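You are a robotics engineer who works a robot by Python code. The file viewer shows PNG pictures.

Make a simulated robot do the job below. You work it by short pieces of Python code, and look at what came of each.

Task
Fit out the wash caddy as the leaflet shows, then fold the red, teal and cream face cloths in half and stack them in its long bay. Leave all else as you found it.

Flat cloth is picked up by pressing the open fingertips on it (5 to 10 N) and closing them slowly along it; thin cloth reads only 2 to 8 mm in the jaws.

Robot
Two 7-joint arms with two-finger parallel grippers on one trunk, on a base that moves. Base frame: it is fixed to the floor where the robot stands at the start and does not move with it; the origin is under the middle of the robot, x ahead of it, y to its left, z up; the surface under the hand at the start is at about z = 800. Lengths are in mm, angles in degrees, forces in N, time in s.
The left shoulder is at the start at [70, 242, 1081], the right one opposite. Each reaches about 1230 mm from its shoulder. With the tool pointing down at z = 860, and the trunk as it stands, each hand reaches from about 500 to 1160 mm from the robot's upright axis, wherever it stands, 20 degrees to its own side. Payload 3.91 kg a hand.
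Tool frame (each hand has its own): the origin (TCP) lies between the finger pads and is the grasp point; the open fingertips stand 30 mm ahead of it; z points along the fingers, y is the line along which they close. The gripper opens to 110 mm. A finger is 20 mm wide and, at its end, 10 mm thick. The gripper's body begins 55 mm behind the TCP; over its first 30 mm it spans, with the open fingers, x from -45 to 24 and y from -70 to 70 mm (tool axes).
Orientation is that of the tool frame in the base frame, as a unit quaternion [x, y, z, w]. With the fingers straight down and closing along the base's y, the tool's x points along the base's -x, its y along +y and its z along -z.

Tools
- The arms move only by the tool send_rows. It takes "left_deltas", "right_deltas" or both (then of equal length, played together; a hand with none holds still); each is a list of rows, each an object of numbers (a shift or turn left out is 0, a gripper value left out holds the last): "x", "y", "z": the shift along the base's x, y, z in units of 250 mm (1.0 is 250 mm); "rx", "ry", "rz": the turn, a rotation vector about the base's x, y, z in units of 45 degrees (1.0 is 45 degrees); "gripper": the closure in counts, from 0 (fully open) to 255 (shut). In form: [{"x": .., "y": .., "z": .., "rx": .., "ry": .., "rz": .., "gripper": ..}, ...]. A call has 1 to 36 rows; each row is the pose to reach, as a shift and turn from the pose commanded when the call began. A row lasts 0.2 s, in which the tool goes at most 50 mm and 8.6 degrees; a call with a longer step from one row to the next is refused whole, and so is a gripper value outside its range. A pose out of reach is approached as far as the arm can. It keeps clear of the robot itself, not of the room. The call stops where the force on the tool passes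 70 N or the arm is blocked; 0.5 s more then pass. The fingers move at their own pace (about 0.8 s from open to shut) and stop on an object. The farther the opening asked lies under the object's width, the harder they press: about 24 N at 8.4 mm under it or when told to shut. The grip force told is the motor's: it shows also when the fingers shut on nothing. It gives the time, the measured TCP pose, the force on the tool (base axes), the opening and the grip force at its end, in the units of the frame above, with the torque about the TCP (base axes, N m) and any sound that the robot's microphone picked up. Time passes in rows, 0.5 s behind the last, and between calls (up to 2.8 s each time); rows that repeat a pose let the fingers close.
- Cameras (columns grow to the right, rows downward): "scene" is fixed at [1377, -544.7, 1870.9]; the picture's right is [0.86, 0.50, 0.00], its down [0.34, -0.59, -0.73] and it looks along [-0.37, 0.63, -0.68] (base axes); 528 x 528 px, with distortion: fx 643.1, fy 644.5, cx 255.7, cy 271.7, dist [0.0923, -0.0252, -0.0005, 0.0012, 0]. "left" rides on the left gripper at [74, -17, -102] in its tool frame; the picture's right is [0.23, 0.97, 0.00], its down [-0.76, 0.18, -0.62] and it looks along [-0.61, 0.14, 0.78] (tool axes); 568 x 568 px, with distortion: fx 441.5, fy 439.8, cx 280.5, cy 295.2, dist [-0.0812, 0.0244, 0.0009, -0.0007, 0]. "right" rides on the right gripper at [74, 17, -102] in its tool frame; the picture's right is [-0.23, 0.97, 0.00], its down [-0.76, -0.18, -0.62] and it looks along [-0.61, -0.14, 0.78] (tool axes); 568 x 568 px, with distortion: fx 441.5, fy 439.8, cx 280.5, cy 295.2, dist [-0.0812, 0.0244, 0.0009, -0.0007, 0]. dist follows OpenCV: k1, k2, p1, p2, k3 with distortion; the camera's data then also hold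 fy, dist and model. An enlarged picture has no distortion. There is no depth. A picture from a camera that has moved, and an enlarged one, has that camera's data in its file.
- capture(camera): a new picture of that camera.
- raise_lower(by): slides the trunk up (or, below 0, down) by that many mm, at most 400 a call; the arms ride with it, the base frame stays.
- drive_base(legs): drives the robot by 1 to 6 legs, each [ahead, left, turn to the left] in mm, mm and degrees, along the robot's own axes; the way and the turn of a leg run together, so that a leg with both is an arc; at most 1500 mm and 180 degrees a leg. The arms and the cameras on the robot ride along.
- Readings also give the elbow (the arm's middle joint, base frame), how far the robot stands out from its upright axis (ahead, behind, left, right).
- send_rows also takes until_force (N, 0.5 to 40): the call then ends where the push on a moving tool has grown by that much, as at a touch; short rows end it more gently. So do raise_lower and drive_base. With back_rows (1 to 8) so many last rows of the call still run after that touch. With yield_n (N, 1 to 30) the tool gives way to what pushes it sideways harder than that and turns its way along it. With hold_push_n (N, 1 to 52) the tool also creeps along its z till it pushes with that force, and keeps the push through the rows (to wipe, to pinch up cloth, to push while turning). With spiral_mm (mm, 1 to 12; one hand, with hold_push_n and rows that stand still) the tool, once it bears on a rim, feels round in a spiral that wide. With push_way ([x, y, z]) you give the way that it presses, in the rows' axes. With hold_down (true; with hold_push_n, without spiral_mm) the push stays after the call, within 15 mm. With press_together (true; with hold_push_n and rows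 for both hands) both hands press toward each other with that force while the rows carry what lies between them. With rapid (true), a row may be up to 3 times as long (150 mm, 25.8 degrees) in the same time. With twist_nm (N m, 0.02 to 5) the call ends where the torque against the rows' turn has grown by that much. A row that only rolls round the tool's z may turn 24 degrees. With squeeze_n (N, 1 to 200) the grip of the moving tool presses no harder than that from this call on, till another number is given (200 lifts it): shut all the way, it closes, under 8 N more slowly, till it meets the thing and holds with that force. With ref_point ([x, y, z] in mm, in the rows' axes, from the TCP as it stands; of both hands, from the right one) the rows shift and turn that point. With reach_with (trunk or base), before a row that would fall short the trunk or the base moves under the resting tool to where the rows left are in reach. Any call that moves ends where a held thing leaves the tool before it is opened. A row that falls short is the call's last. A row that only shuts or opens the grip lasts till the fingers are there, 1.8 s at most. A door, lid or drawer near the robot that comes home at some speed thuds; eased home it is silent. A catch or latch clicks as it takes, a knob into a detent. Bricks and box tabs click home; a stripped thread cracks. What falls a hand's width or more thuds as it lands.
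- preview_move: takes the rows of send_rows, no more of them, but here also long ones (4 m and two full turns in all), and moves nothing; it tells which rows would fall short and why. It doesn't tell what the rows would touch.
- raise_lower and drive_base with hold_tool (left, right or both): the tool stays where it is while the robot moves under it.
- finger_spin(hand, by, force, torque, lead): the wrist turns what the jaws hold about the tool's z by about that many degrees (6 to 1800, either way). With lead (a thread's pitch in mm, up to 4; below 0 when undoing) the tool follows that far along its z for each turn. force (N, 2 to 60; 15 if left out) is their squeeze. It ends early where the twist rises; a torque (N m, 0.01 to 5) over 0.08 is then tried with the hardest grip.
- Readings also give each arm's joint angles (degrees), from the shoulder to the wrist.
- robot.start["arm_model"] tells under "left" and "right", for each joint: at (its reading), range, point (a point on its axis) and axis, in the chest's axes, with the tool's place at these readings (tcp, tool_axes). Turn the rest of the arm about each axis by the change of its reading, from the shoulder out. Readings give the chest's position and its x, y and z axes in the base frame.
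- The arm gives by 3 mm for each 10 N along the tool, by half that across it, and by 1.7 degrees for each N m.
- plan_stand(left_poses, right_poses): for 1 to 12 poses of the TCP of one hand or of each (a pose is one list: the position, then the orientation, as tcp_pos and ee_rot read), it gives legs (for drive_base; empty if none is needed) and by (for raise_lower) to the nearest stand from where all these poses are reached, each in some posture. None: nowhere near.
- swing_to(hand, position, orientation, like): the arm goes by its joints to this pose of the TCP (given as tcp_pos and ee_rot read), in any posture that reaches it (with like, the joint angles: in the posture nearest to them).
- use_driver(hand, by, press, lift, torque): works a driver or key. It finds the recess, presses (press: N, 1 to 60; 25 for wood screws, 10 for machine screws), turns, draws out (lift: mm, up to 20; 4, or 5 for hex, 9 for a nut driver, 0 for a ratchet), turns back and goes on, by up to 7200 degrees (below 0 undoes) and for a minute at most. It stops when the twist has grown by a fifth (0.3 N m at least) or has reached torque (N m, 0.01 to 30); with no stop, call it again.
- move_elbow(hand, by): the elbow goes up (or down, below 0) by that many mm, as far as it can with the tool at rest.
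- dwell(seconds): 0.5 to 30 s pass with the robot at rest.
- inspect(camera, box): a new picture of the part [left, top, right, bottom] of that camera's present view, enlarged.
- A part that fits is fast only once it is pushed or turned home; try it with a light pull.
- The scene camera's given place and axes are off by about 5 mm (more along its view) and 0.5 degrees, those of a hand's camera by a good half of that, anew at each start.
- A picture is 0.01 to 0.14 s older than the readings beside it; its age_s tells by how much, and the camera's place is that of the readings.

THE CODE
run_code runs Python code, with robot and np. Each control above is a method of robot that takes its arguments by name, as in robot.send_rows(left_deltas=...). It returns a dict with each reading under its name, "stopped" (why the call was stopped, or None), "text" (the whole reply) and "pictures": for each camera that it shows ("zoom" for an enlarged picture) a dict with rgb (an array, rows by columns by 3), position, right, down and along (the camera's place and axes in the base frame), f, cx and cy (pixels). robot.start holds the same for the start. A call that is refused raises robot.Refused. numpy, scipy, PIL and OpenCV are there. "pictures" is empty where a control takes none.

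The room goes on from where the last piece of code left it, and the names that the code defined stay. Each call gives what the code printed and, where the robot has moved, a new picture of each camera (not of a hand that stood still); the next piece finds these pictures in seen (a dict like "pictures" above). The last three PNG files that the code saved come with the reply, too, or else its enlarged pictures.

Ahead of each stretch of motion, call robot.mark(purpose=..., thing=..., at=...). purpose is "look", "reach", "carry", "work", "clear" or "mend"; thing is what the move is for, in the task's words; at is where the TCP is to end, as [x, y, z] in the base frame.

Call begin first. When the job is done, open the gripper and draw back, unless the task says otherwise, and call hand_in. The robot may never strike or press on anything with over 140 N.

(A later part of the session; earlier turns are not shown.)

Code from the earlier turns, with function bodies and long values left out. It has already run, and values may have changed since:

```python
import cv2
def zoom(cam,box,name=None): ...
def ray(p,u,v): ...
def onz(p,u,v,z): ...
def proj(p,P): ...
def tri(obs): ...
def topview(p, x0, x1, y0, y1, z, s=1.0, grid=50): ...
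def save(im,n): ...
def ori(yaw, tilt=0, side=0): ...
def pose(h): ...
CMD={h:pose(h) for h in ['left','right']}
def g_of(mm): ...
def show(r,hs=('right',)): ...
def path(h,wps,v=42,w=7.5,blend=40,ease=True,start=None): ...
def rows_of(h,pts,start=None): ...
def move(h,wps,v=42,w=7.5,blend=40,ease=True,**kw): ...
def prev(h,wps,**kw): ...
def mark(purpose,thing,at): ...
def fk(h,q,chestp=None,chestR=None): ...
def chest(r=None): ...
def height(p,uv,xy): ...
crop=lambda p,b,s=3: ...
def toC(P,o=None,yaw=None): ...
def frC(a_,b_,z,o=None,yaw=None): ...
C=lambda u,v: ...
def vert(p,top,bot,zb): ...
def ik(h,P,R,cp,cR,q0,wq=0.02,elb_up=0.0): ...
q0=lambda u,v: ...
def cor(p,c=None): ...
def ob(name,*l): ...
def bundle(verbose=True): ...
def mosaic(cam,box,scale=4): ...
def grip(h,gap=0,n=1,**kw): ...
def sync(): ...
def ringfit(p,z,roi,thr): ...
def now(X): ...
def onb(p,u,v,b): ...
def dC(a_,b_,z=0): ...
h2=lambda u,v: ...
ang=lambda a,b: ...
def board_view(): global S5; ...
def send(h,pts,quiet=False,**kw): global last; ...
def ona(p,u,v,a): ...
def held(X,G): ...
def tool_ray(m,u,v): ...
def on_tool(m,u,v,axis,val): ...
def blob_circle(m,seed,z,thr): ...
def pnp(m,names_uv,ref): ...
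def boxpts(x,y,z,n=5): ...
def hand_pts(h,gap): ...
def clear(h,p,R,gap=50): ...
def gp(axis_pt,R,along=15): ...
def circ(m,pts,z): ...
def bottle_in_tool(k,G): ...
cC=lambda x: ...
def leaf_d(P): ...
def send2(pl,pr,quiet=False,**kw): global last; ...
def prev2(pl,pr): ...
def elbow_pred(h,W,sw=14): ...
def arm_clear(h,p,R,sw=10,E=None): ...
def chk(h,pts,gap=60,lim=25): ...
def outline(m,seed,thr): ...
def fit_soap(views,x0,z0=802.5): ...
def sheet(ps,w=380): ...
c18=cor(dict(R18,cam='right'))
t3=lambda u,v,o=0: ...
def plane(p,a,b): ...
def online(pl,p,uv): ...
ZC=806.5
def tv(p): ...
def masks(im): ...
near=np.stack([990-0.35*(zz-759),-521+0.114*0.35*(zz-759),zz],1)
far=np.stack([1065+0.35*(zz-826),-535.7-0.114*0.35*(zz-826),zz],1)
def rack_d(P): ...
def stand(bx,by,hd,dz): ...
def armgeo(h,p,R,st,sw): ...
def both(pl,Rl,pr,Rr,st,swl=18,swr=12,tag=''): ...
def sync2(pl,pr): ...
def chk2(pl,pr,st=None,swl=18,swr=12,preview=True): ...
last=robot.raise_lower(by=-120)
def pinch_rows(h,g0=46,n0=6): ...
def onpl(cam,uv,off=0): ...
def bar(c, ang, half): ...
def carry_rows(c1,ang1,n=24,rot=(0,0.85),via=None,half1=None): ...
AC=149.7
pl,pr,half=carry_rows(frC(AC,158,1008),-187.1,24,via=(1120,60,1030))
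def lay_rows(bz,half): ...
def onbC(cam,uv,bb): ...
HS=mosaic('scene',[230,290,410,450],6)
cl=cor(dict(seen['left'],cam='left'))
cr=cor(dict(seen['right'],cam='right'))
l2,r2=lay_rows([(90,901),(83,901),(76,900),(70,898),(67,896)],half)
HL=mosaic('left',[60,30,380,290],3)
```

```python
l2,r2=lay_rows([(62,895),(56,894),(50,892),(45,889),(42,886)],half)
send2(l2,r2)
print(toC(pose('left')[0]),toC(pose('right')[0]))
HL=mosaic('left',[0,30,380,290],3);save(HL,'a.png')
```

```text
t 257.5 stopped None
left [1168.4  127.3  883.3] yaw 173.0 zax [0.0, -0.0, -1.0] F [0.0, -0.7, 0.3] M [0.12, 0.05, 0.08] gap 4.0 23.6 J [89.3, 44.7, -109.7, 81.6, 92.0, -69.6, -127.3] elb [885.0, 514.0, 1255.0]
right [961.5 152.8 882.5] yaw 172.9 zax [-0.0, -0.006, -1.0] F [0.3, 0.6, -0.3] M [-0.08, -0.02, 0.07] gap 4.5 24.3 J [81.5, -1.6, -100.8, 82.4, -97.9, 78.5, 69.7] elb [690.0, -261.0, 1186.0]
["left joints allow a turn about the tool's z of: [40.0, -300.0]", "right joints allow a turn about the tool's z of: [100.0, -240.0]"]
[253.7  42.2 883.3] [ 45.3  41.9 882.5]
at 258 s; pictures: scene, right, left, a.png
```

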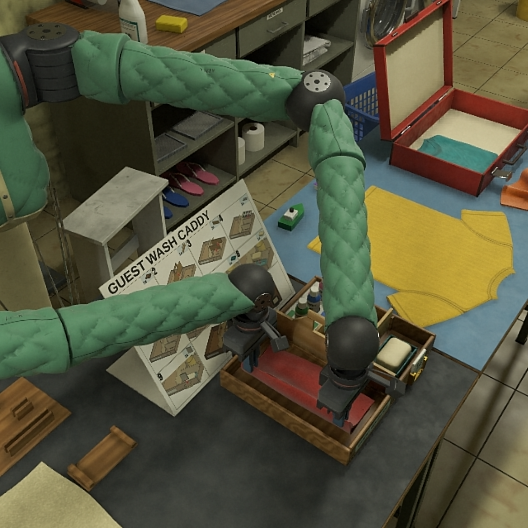

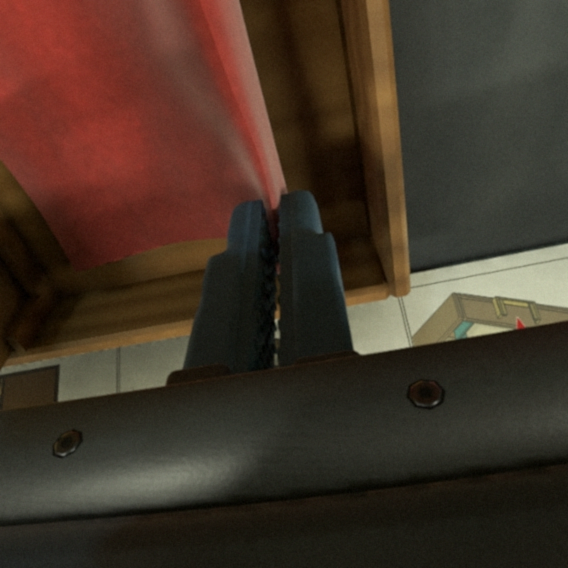

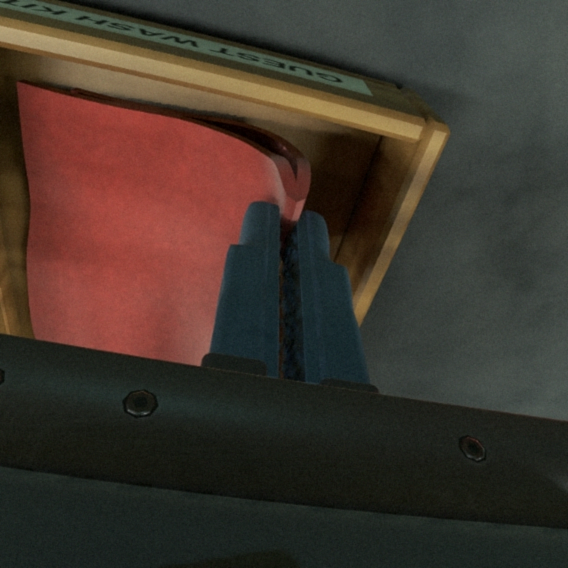

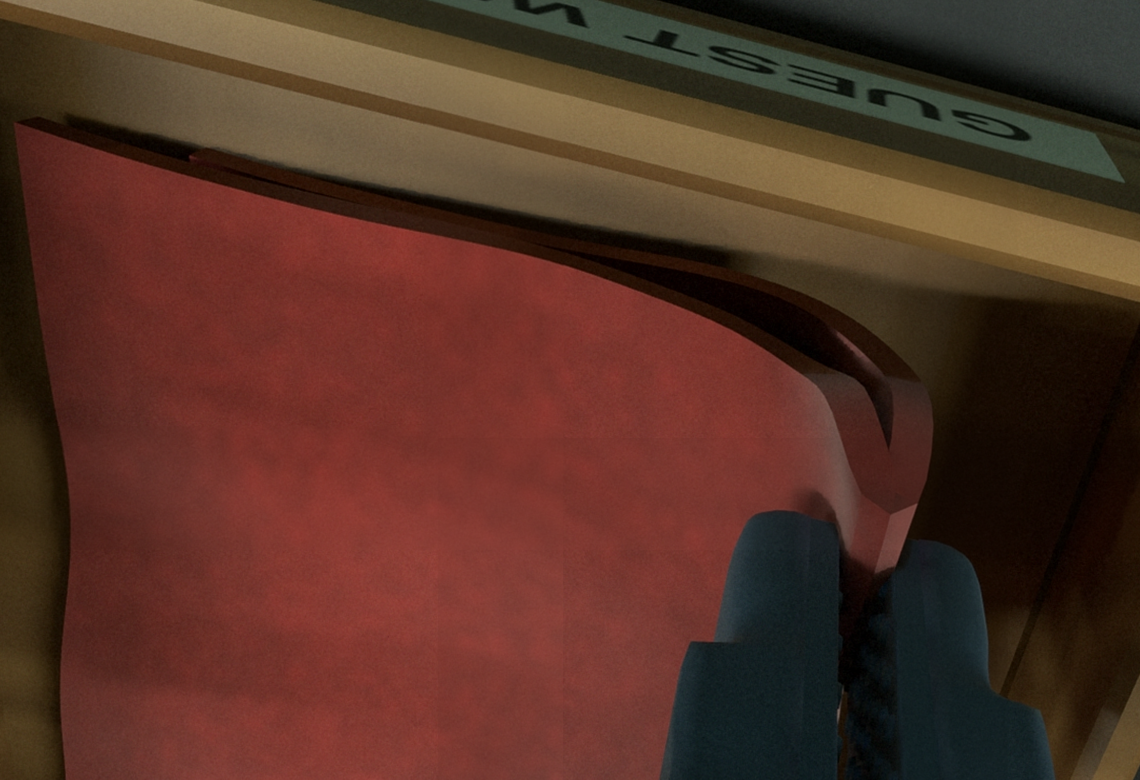

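```python
cl=cor(dict(seen['left'],cam='left'));cr=cor(dict(seen['right'],cam='right'))
print('upper far corner',toC(onz(cor(HL),16,124,818)),'lower far corner',toC(onz(cor(HL),190,156,815)))
print('upper edge (left cam)',[toC(onz(cl,u,v,818))[:2].round().tolist() for u,v in [(25,150),(30,210),(27,270),(32,330)]])
print('upper edge (right cam)',[toC(onz(cr,u,v,818))[:2].round().tolist() for u,v in [(77,270),(45,222),(2,165)]])
HR=mosaic('right',[0,100,380,340],3);save(HR,'a.png')
HS=mosaic('scene',[220,300,410,460],5);save(HS,'b.png')
```

```text
upper far corner [273.8 144.8 818. ] lower far corner [273.8 126.6 815. ]
upper edge (left cam) [[248.0, 145.0], [220.0, 145.0], [186.0, 151.0], [145.0, 153.0]]
upper edge (right cam) [[23.0, 143.0], [49.0, 144.0], [77.0, 147.0]]
at 258 s; pictures: a.png, b.png
```

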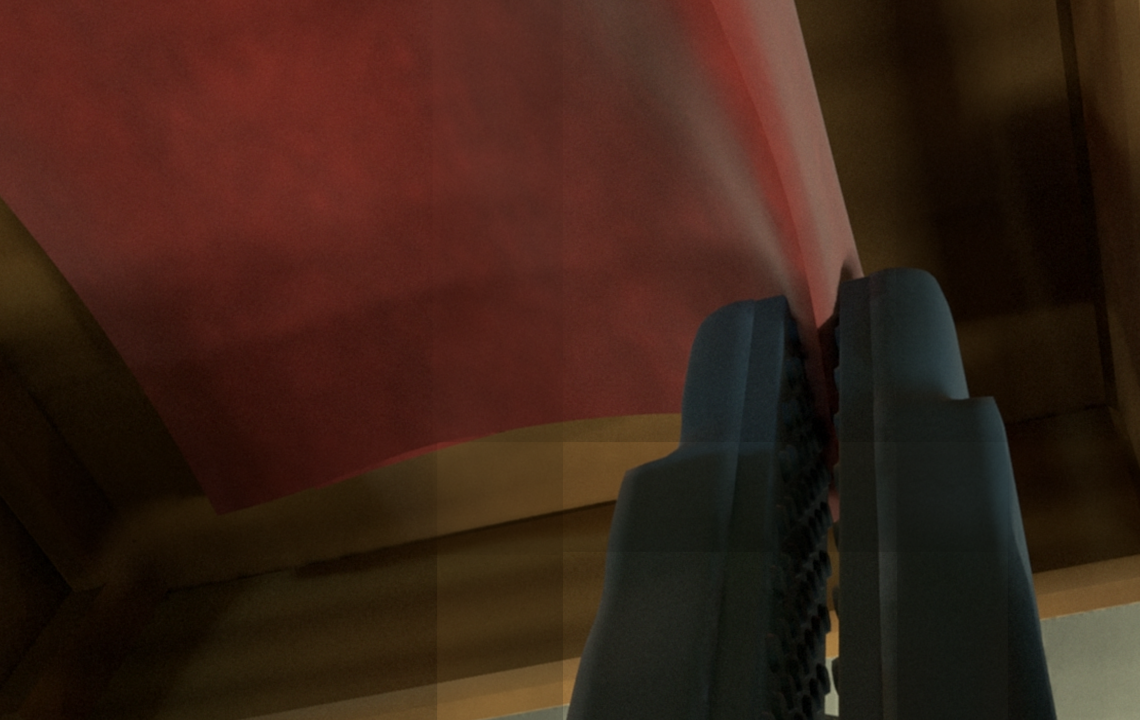

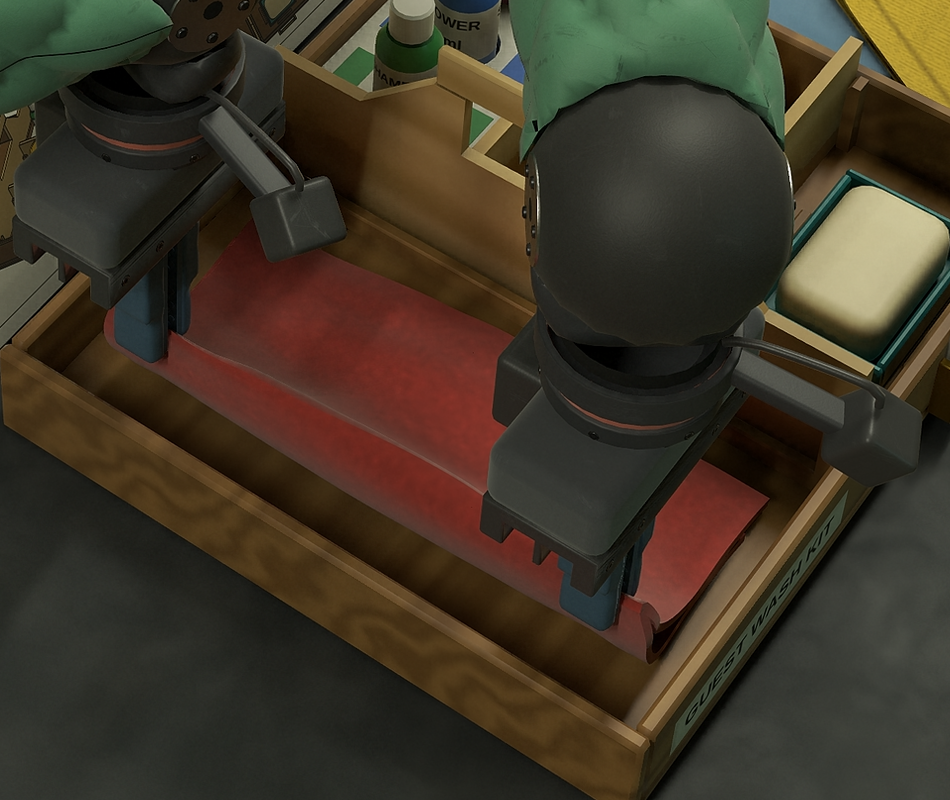

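```python
l2,r2=lay_rows([(40,880),(38.5,871),(37,862),(36.5,856),(36.5,854)],half)
send2(l2,r2)
mark('clear','red face cloth',CMD['left'][0]+[0,0,120])
send2([(*CMD['left'],22)],[(*CMD['right'],22)])
HL=mosaic('left',[0,30,400,330],3);save(HL,'a.png')
```

```text
t 259.0 stopped None
left [1167.4  122.1  851. ] yaw 173.0 zax [0.0, -0.0, -1.0] F [-0.4, -0.6, 0.5] M [0.09, 0.0, 0.07] gap 4.0 23.4 J [87.9, 43.4, -110.9, 80.1, 91.8, -67.3, -127.3] elb [888.0, 502.0, 1241.0]
right [960.2 147.1 850.1] yaw 172.9 zax [-0.0, -0.006, -1.0] F [0.6, 0.4, 0.1] M [-0.06, -0.01, 0.07] gap 4.5 24.0 J [79.9, -1.4, -102.1, 81.5, -99.2, 77.0, 69.2] elb [687.0, -262.0, 1167.0]
["left joints allow a turn about the tool's z of: [40.0, -300.0]", "right joints allow a turn about the tool's z of: [130.0, -240.0]"]
t 264.2 stopped None
left [1167.2  121.5  851.2] yaw 173.0 zax [-0.002, -0.002, -1.0] F [0.3, -0.6, 0.1] M [0.08, 0.03, 0.0] gap 22.0 0.0 J [87.9, 43.4, -110.9, 80.1, 91.9, -67.4, -127.3] elb [888.0, 502.0, 1241.0]
right [960.4 147.9 850.6] yaw 172.9 zax [-0.002, -0.006, -1.0] F [0.2, 0.3, -0.2] M [-0.05, 0.04, 0.01] gap 22.2 0.0 J [79.9, -1.5, -102.0, 81.5, -99.1, 77.1, 69.2] elb [687.0, -261.0, 1168.0]
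["left joints allow a turn about the tool's z of: [40.0, -300.0]", "right joints allow a turn about the tool's z of: [130.0, -240.0]"]
at 264 s; pictures: scene, right, left, a.png
```

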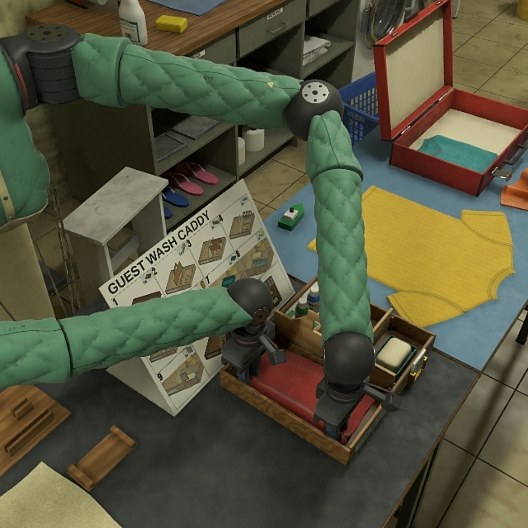

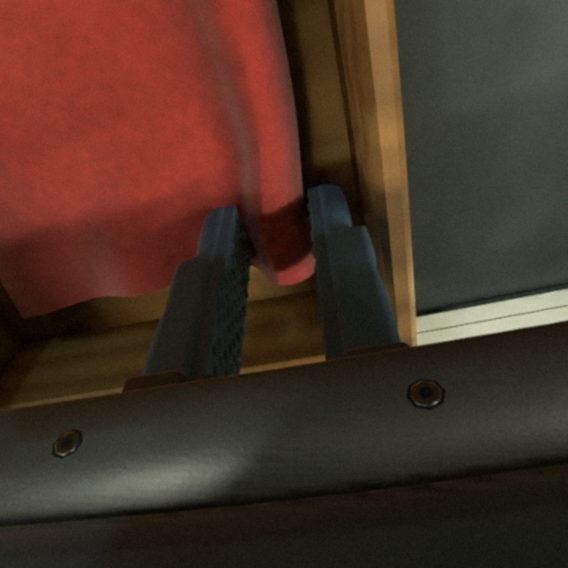

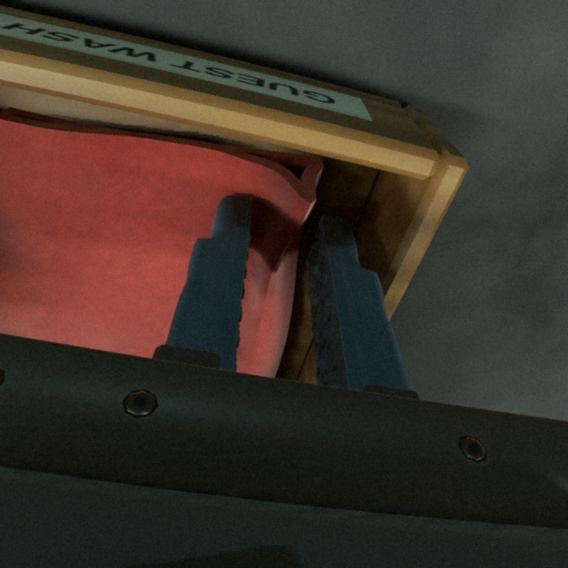

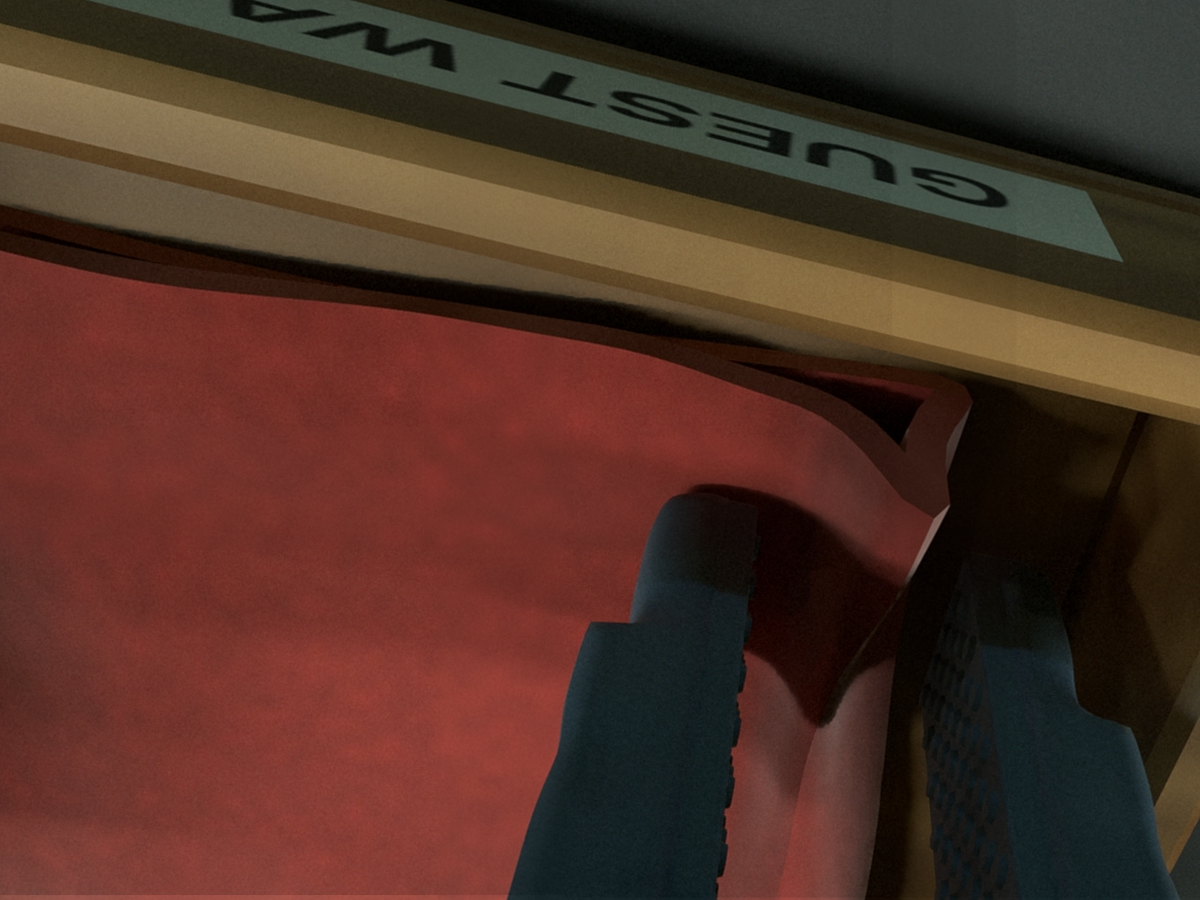

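```python
c=cor(HL)
for nm,uv in dict(apex=(934,516),foot=(955,395),up1=(830,405),up2=(650,350),apex_in=(826,724)).items():
    print(nm,[ona(c,*uv,aa).round(1).tolist() for aa in ((271,274,277) if nm!='apex_in' else (245,250,255))])
HS=mosaic('scene',[220,310,400,470],5);save(HS,'b.png')
HR=mosaic('right',[100,0,450,330],3);save(HR,'a.png')
print(last['left_finger_gap'])
```

```text
apex [[271.0, 30.8, 830.2], [274.0, 32.0, 836.5], [277.0, 33.1, 842.8]]
foot [[271.0, 26.2, 796.0], [274.0, 27.7, 804.1], [277.0, 29.1, 812.1]]
up1 [[271.0, 41.8, 807.8], [274.0, 42.4, 815.3], [277.0, 43.1, 822.7]]
up2 [[271.0, 62.9, 803.7], [274.0, 62.4, 811.4], [277.0, 62.0, 819.1]]
apex_in [[245.0, 36.1, 832.9], [250.0, 37.2, 840.0], [255.0, 38.2, 847.1]]
22.0
at 264 s; pictures: b.png, a.png
```

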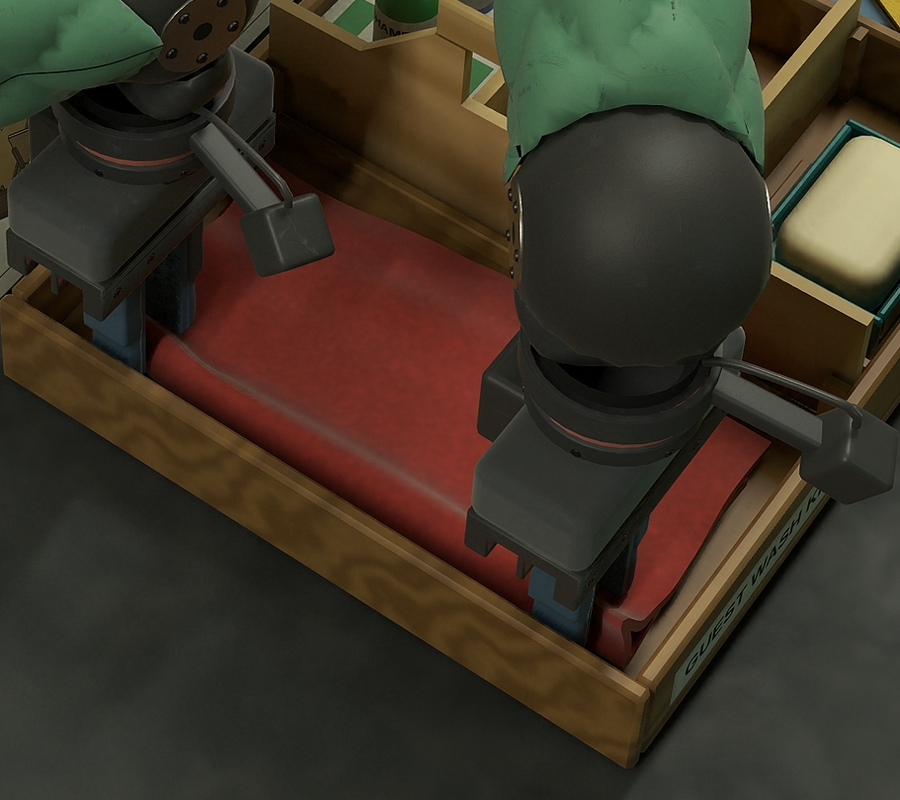

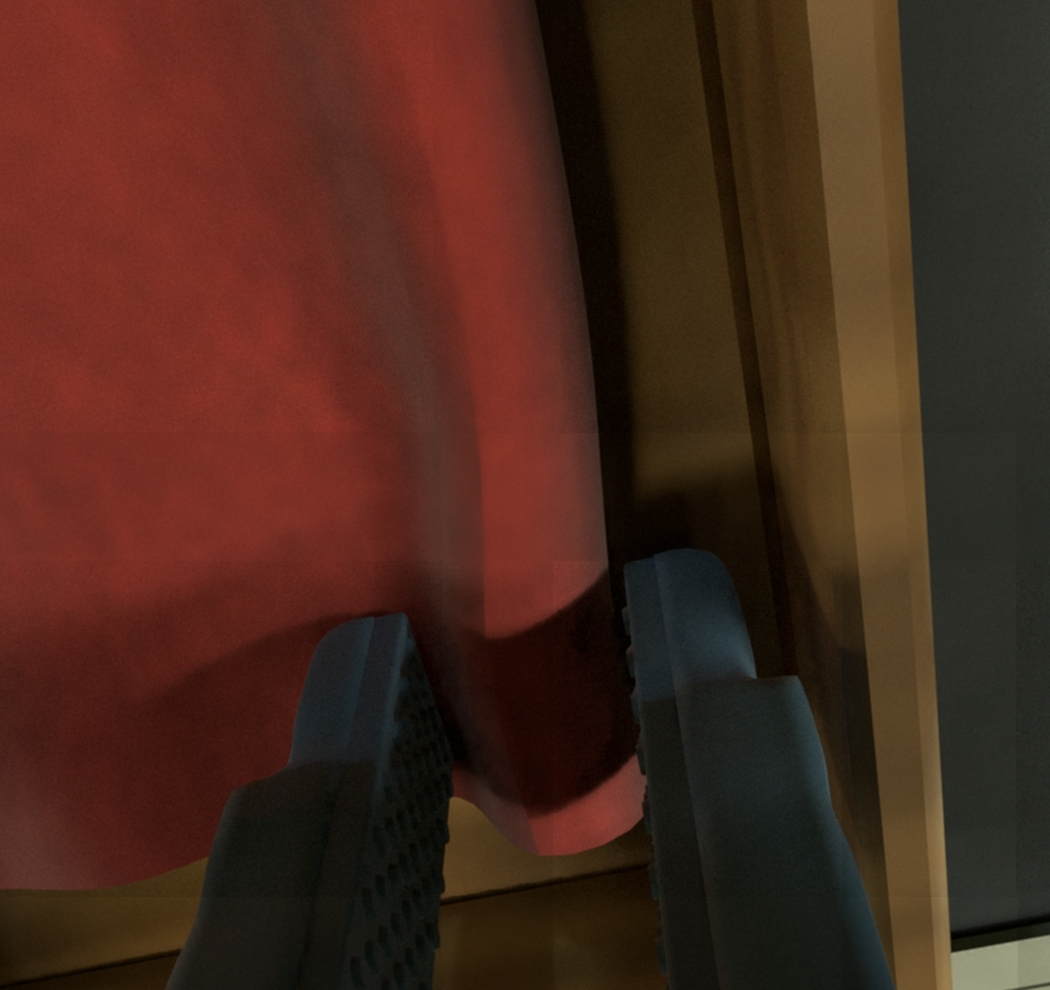

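```python
def lay_rows(bz,half,ang=-187.1):
    Ls,Rs_=[],[]
    for q in bz:
        l,r=bar(frC(AC,q[0],q[1]),ang,half);g=q[2] if len(q)>2 else 0
        Ls.append((l[0],l[1],g));Rs_.append((r[0],r[1],g))
    return Ls,Rs_
l2,r2=lay_rows([(36.5,864,22),(37,878,22),(41,886,22),(50,888,0),(59,884,0),(63,874,0),(62,864,0),(58,858.5,0),(51,857,0),(43,856.5,0),(35,856,0),(29,856,0),(28,856,0),(28,860,0),(30,875,0),(34,900,0),(42,930,46),(50,960,46),(55,975,46)],half)
print(chk2(l2,r2))
mark('work','red face cloth',frC(AC+half,28,856))
send2(l2[:13],r2[:13])
HL=mosaic('left',[0,30,400,330],3);save(HL,'a.png')
```

```text
19 rows {'dl': 854, 'dr': 852, 'leafL': 113, 'leafR': 61, 'rack': 193, 'mutual': 52}
True
t 267.1 stopped None
left [1166.4  113.4  853.3] yaw 173.0 zax [-0.002, -0.002, -1.0] F [0.2, -0.5, -0.1] M [0.09, 0.02, 0.0] gap 0.0 18.7 J [86.9, 43.0, -109.4, 79.7, 91.1, -68.0, -126.9] elb [889.0, 498.0, 1238.0]
right [959.2 139.1 853.1] yaw 172.9 zax [-0.002, -0.006, -1.0] F [-0.2, 0.8, -0.5] M [-0.1, -0.03, 0.01] gap 0.0 16.7 J [79.9, -0.7, -102.0, 82.1, -99.3, 77.0, 68.9] elb [685.0, -269.0, 1171.0]
["left joints allow a turn about the tool's z of: [40.0, -300.0]", "right joints allow a turn about the tool's z of: [130.0, -240.0]"]
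at 267 s; pictures: scene, right, left, a.png
```

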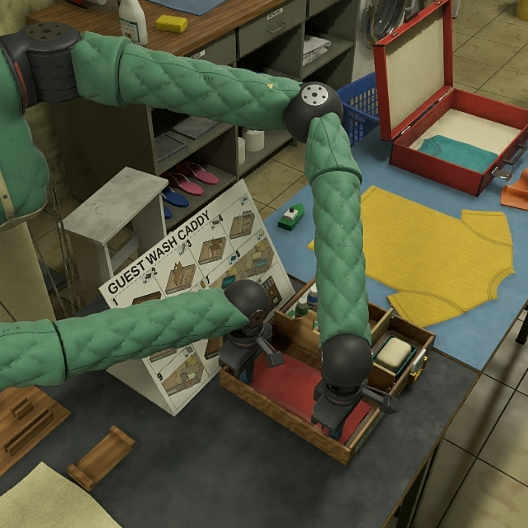

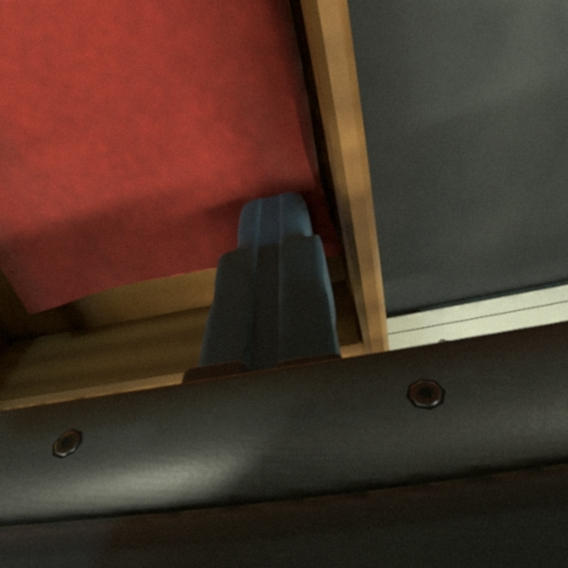

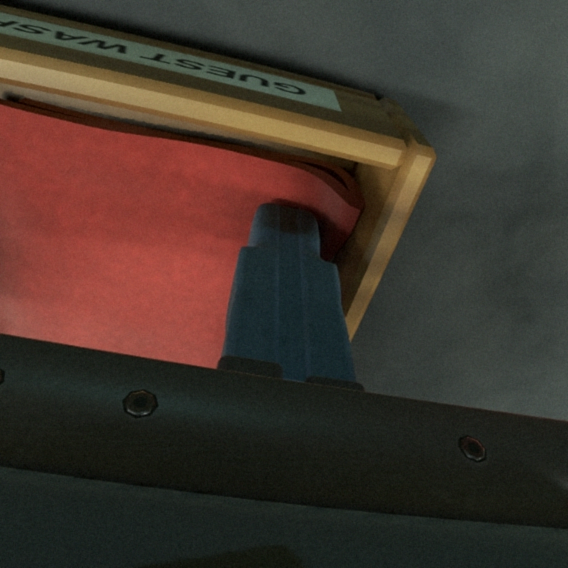

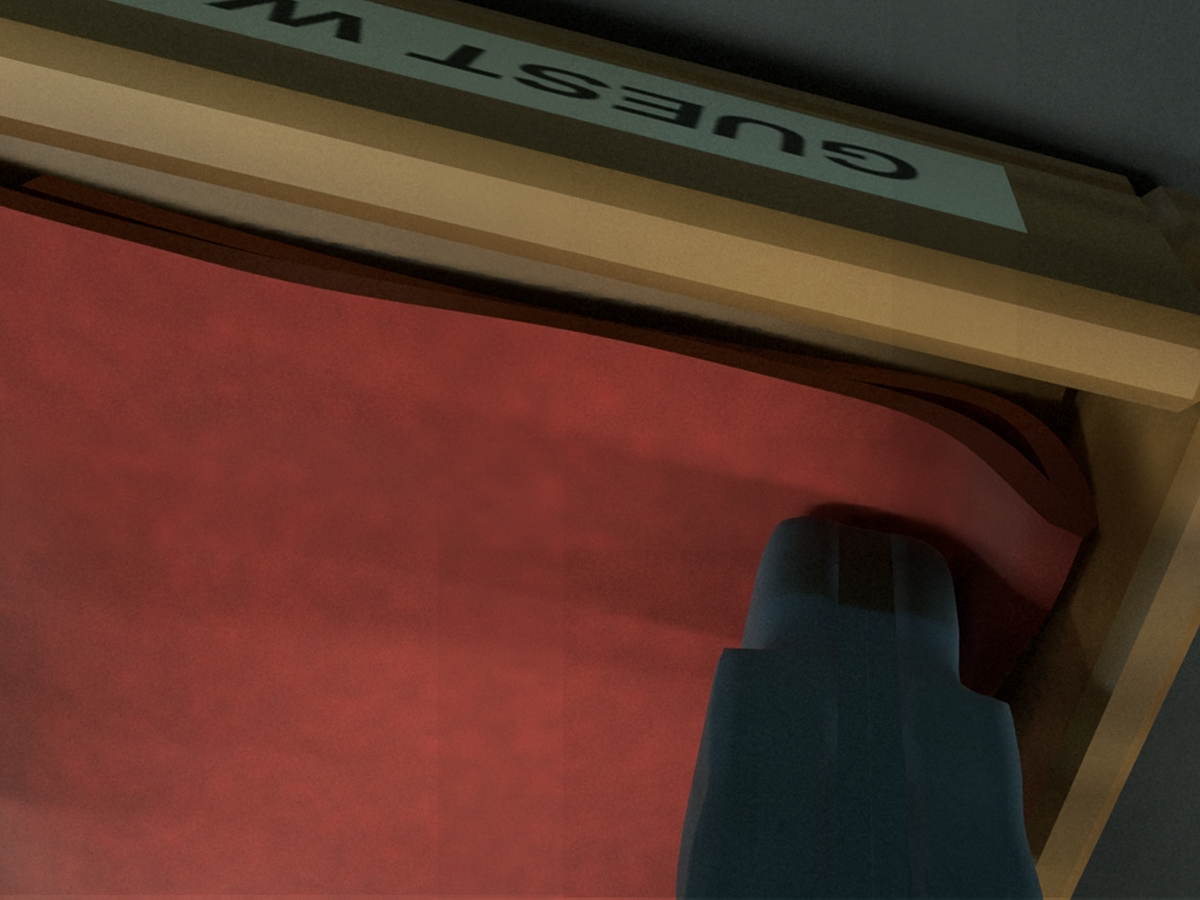

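```python
print('lower far corner',toC(onz(cor(HL),24,185,815)))
mark('clear','red face cloth',frC(AC+half,40,975))
l3,r3=lay_rows([(29,862,0),(31,880,0),(34,905,0),(38,935,46),(42,962,46),(44,975,46)],half)
send2(l3,r3)
HL=mosaic('left',[60,40,400,380],3);save(HL,'a.png')
HR=mosaic('right',[60,0,420,300],3);save(HR,'b.png')
HS=mosaic('scene',[210,310,400,470],5);save(HS,'c.png')
```

```text
lower far corner [277. 117. 815.]
t 268.8 stopped None
left [1168.3  129.4  971.9] yaw 172.9 zax [-0.0, -0.006, -1.0] F [0.3, -0.5, -0.3] M [0.07, 0.03, -0.01] gap 45.8 0.0 J [94.2, 46.8, -107.3, 84.6, 93.9, -75.5, -127.1] elb [879.0, 532.0, 1291.0]
right [961.2 155.3 972.1] yaw 172.9 zax [-0.002, -0.006, -1.0] F [-0.2, 0.9, -0.2] M [-0.12, -0.03, 0.01] gap 46.0 0.1 J [86.3, -0.9, -96.7, 85.2, -93.8, 83.2, 70.6] elb [693.0, -270.0, 1234.0]
["left joints allow a turn about the tool's z of: [40.0, -300.0]", "right joints allow a turn about the tool's z of: [100.0, -240.0]"]
at 269 s; pictures: scene, right, left, a.png, b.png, c.png
```

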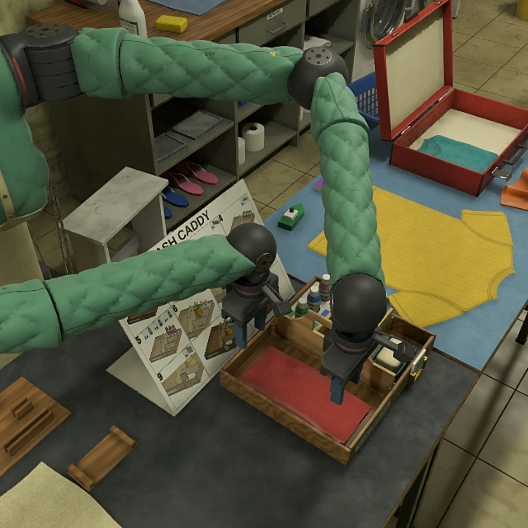

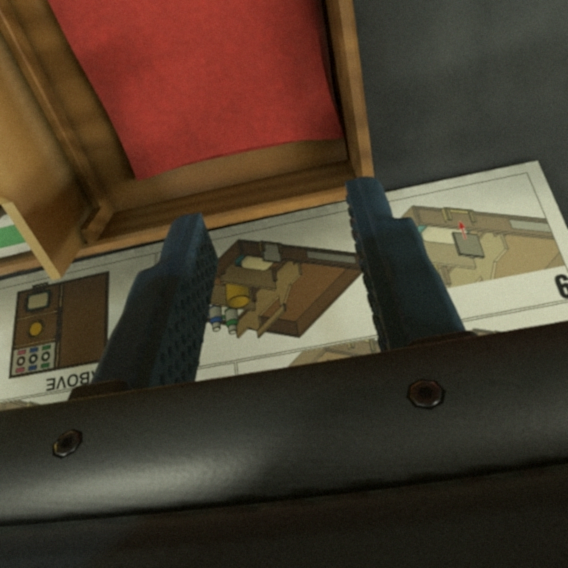

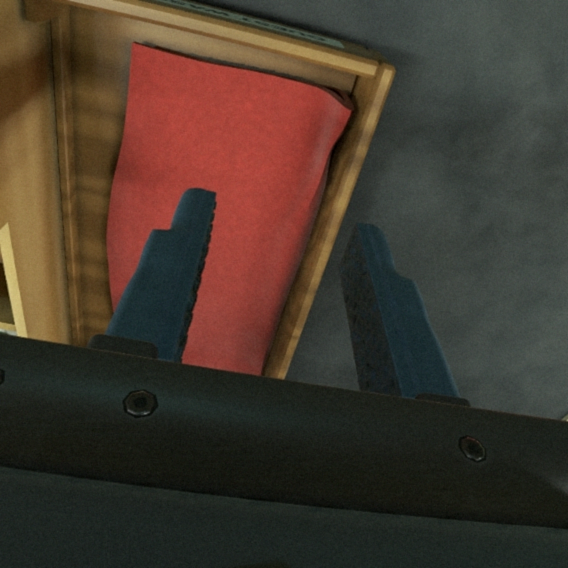

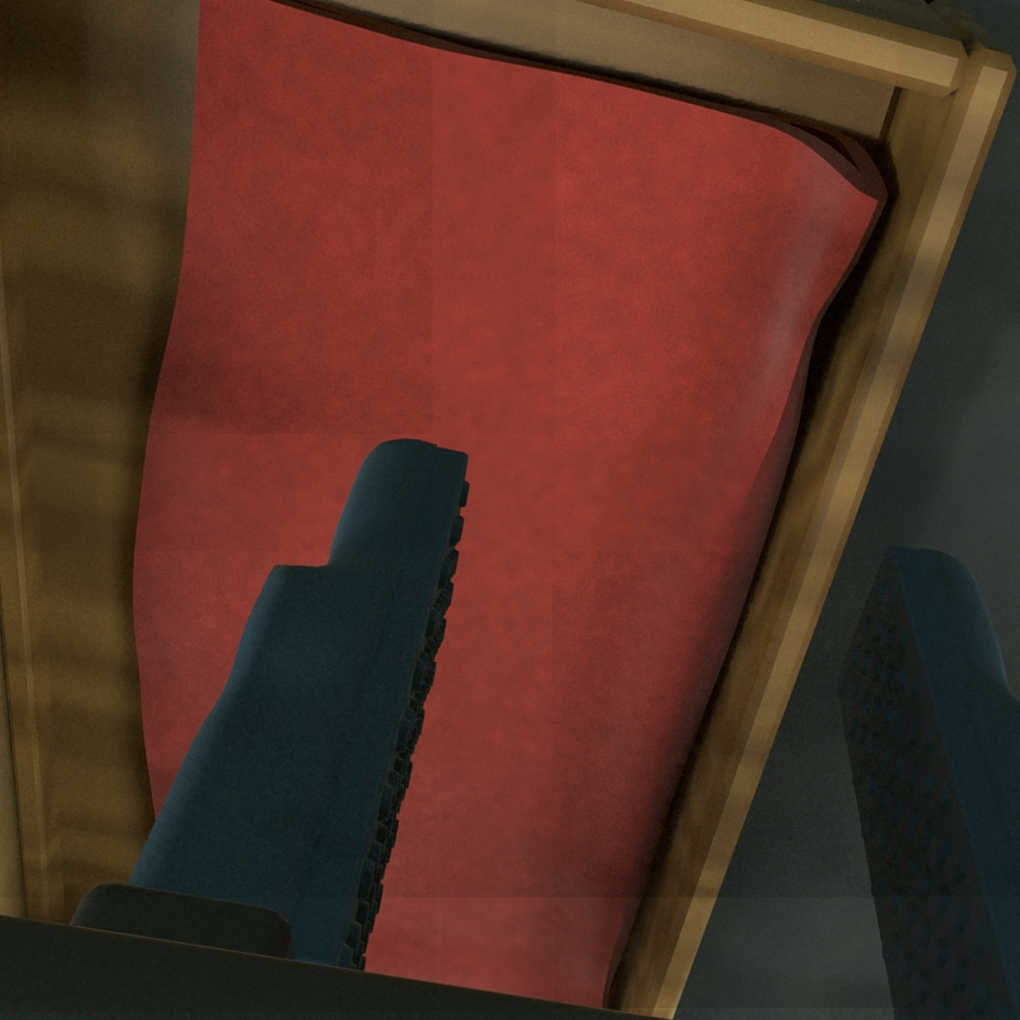

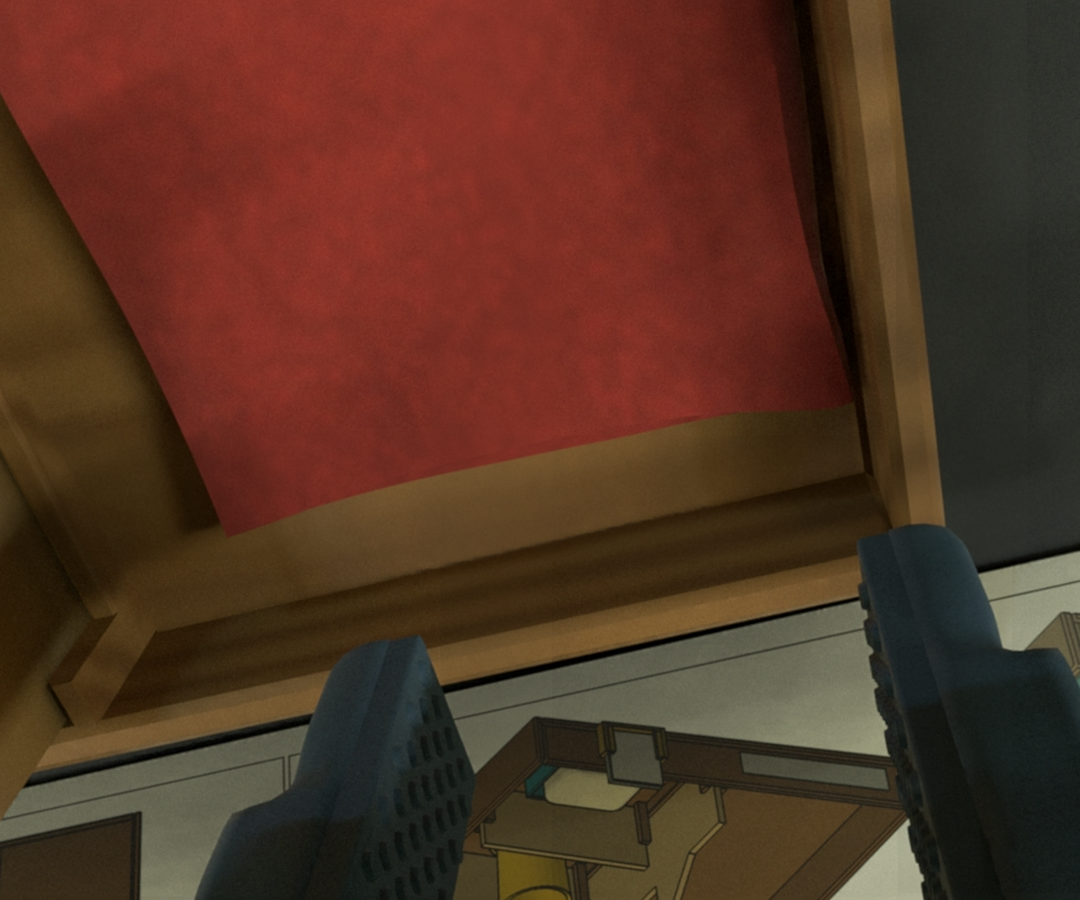

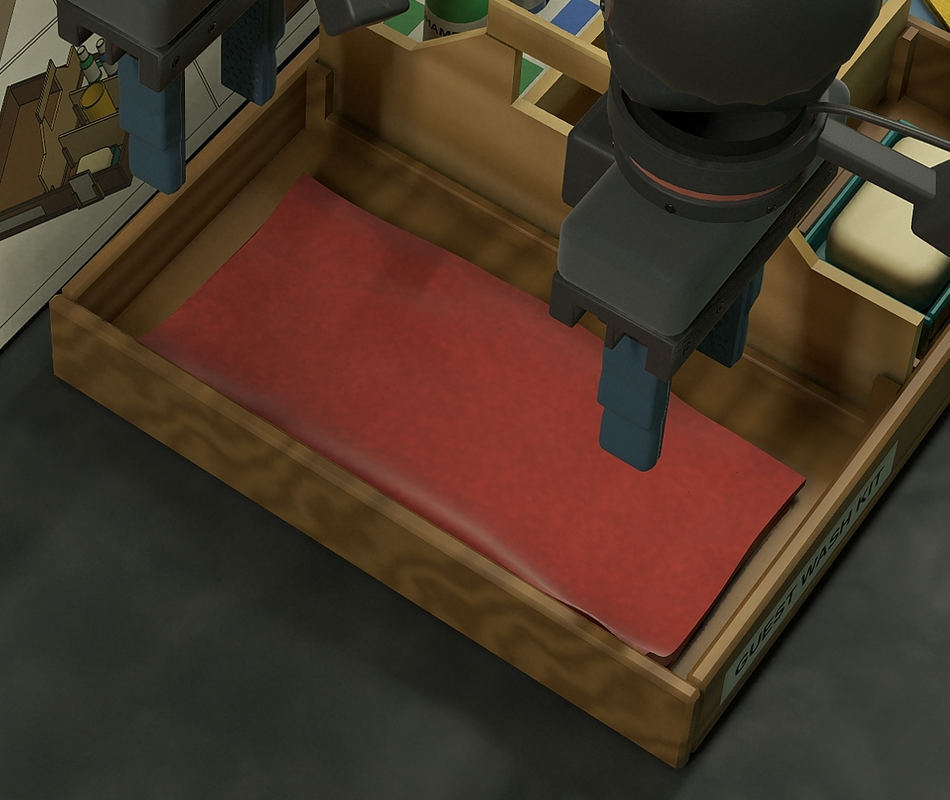

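```python
Z=mosaic('left',[110,20,230,90],6);save(Z,'a.png')
cl=cor(dict(seen['left'],cam='left'));cr=cor(dict(seen['right'],cam='right'))
print('upper far',toC(onz(cl,133,42,818)),'upper near',toC(onz(cor(HR),230,537,818)),'mid',toC(onz(cor(HL),133,600,818)))
X,e=tri([(cor(HL),880,200),(cor(HS),668,660)]);print('fold far corner',toC(X),e)
Z2=mosaic('scene',[335,385,385,450],6);save(crop(Z2,(0,0,300,390),2),'b.png')
```

```text
upper far [277.5 128.2 818. ] upper near [ 24.8 137.2 818. ] mid [149.3 141.7 818. ]
fold far corner [278.5  12.4 845.8] [2.9, 2.9]
at 269 s; pictures: a.png, b.png
```

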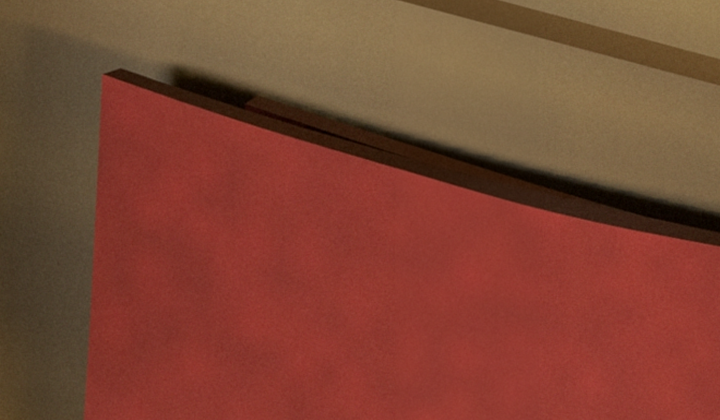

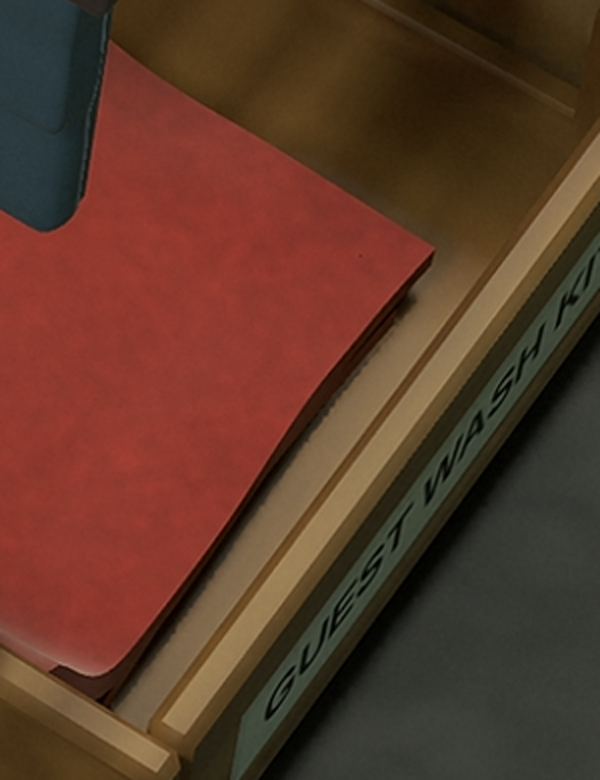

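```python
ta,tb=np.array([1133.0,-254.0]),np.array([1098.8,-450.0]);d=ta-tb
tang=np.degrees(np.arctan2(d[1],d[0]))-180;thalf=np.linalg.norm(d)/2;tc=(ta+tb)/2;print(tang,thalf,tc)
pl,pr,_=carry_rows((tc[0]+8,tc[1]+50,945),tang,22,rot=(0.1,0.9),via=(1110,-80,1010),half1=thalf)
pl=[(p,R,46) for p,R,g in pl];pr=[(p,R,46) for p,R,g in pr]
ok=chk2(pl,pr);print(ok)
print(min(min(p[2] for p,R,g in pl),min(p[2] for p,R,g in pr)))
if ok:
    mark('reach','teal face cloth',(*ta,834))
    send2(pl,pr)
```

```text
-99.89787915527323 99.48070164609817 [1115.9 -352. ]
22 rows {'dl': 952, 'dr': 978, 'leafL': 133, 'leafR': 122, 'rack': 28, 'mutual': 53}
True
945.0
t 274.4 stopped None
left [1140.4 -204.2  942.5] yaw -99.9 zax [-0.003, 0.0, -1.0] F [0.1, -0.6, 0.0] M [0.08, 0.0, 0.0] gap 45.8 0.1 J [90.6, 14.6, -107.7, 59.3, 99.4, -74.9, -33.5] elb [900.0, 232.0, 1266.0]
right [1106.  -401.6  941.4] yaw -99.9 zax [-0.0, -0.003, -1.0] F [0.0, 0.6, -0.4] M [-0.08, 0.01, 0.02] gap 46.0 0.0 J [85.1, 19.7, -96.2, 52.1, -89.4, 80.4, -70.6] elb [600.0, -439.0, 1223.0]
["left joints allow a turn about the tool's z of: [130.0, -210.0]", "right joints allow a turn about the tool's z of: [240.0, -90.0]"]
at 274 s; pictures: scene, right, left
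```

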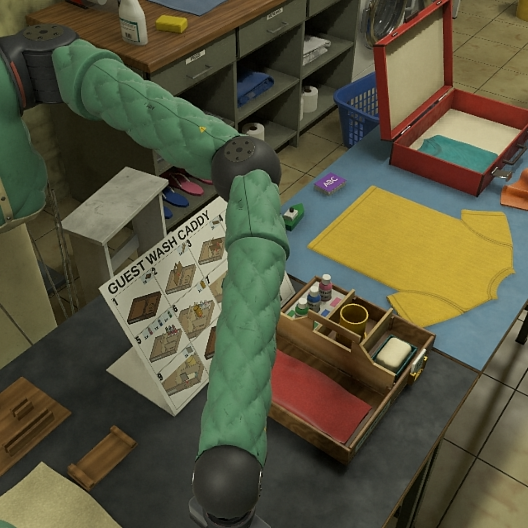

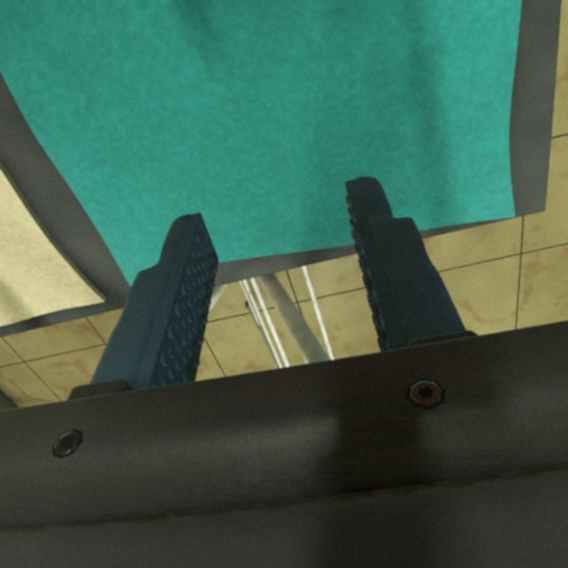

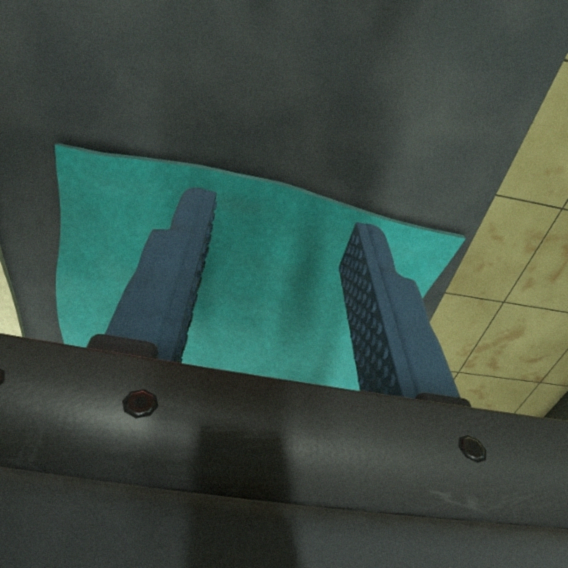

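```python
cl=cor(dict(seen['left'],cam='left'));cr=cor(dict(seen['right'],cam='right'))
print('teal NL',onz(cl,55,145,ZC),'FL',onz(cl,465,238,ZC),'FR',onz(cr,515,216,ZC))
im=crop(seen['right'],(150,200,420,400),4)
for P in (near[:10],far[:10]):
    uv=(proj(cr,P)-[150,200])*4
    for u,v in uv: cv2.circle(im,(int(u),int(v)),4,(255,0,0),-1)
save(im,'a.png')
plf=plane(cr,(268,280),(319,358))
print('far tube',[online(plf,c18,t3(*uv,480)) for uv in [(712,360),(662,500),(518,1000)]])
st=chest();Rt=ori(tang)
for dy in (0,15,30,50):
  for z in (900,834):
    for swr in (10,30,45): 
        r_=both((ta[0],ta[1],z),Rt,(tb[0]+dy*0.17,tb[1]+dy,z),Rt,st,swr=swr);print(dy,z,swr,int(r_['rack']),int(r_['dr']),int(r_['mutual']),end=' | ')
    print()
B,rb,dr,Er=armgeo('right',np.array([*tb,834]),Rt,st,10);print((rack_d(B)-rb)[:31].round())
B,rb,dr,Er=armgeo('right',*CMD['right'],st,10);print(Er)
```

```text
teal NL [1014.8 -217.4  806.5] FL [1260.  -263.5  806.5] FR [1217.5 -507.5  806.5]
far tube [array([1034.2, -527.3,  734.4]), array([1067.1, -538.6,  821.5]), array([1152.4, -555.2, 1049.1])]
0 900 10 2 992 54 | 0 900 30 10 992 54 | 0 900 45 21 992 54 | 
0 834 10 16 1006 54 | 0 834 30 21 1006 54 | 0 834 45 30 1006 54 | 
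15 900 10 12 989 39 | 15 900 30 18 989 39 | 15 900 45 30 989 39 | 
15 834 10 25 1003 39 | 15 834 30 30 1003 39 | 15 834 45 40 1003 39 | 
30 900 10 21 986 24 | 30 900 30 27 986 24 | 30 900 45 39 986 24 | 
30 834 10 33 1001 24 | 30 834 30 39 1001 24 | 30 834 45 49 1001 24 | 
50 900 10 32 983 6 | 50 900 30 38 983 6 | 50 900 45 51 983 6 | 
50 834 10 46 998 6 | 50 834 30 51 998 6 | 50 834 45 61 998 6 | 
[ 49.  67.  91.  70.  47.  29.  17.  17.  27.  44.  65.  87. 112. 137.
 163. 160. 193. 226. 260. 293. 327. 361. 395. 428. 462. 496. 530. 564.
 598. 633.  34.]
[ 616.7 -432.9 1231.1]
at 274 s; pictures: a.png
```

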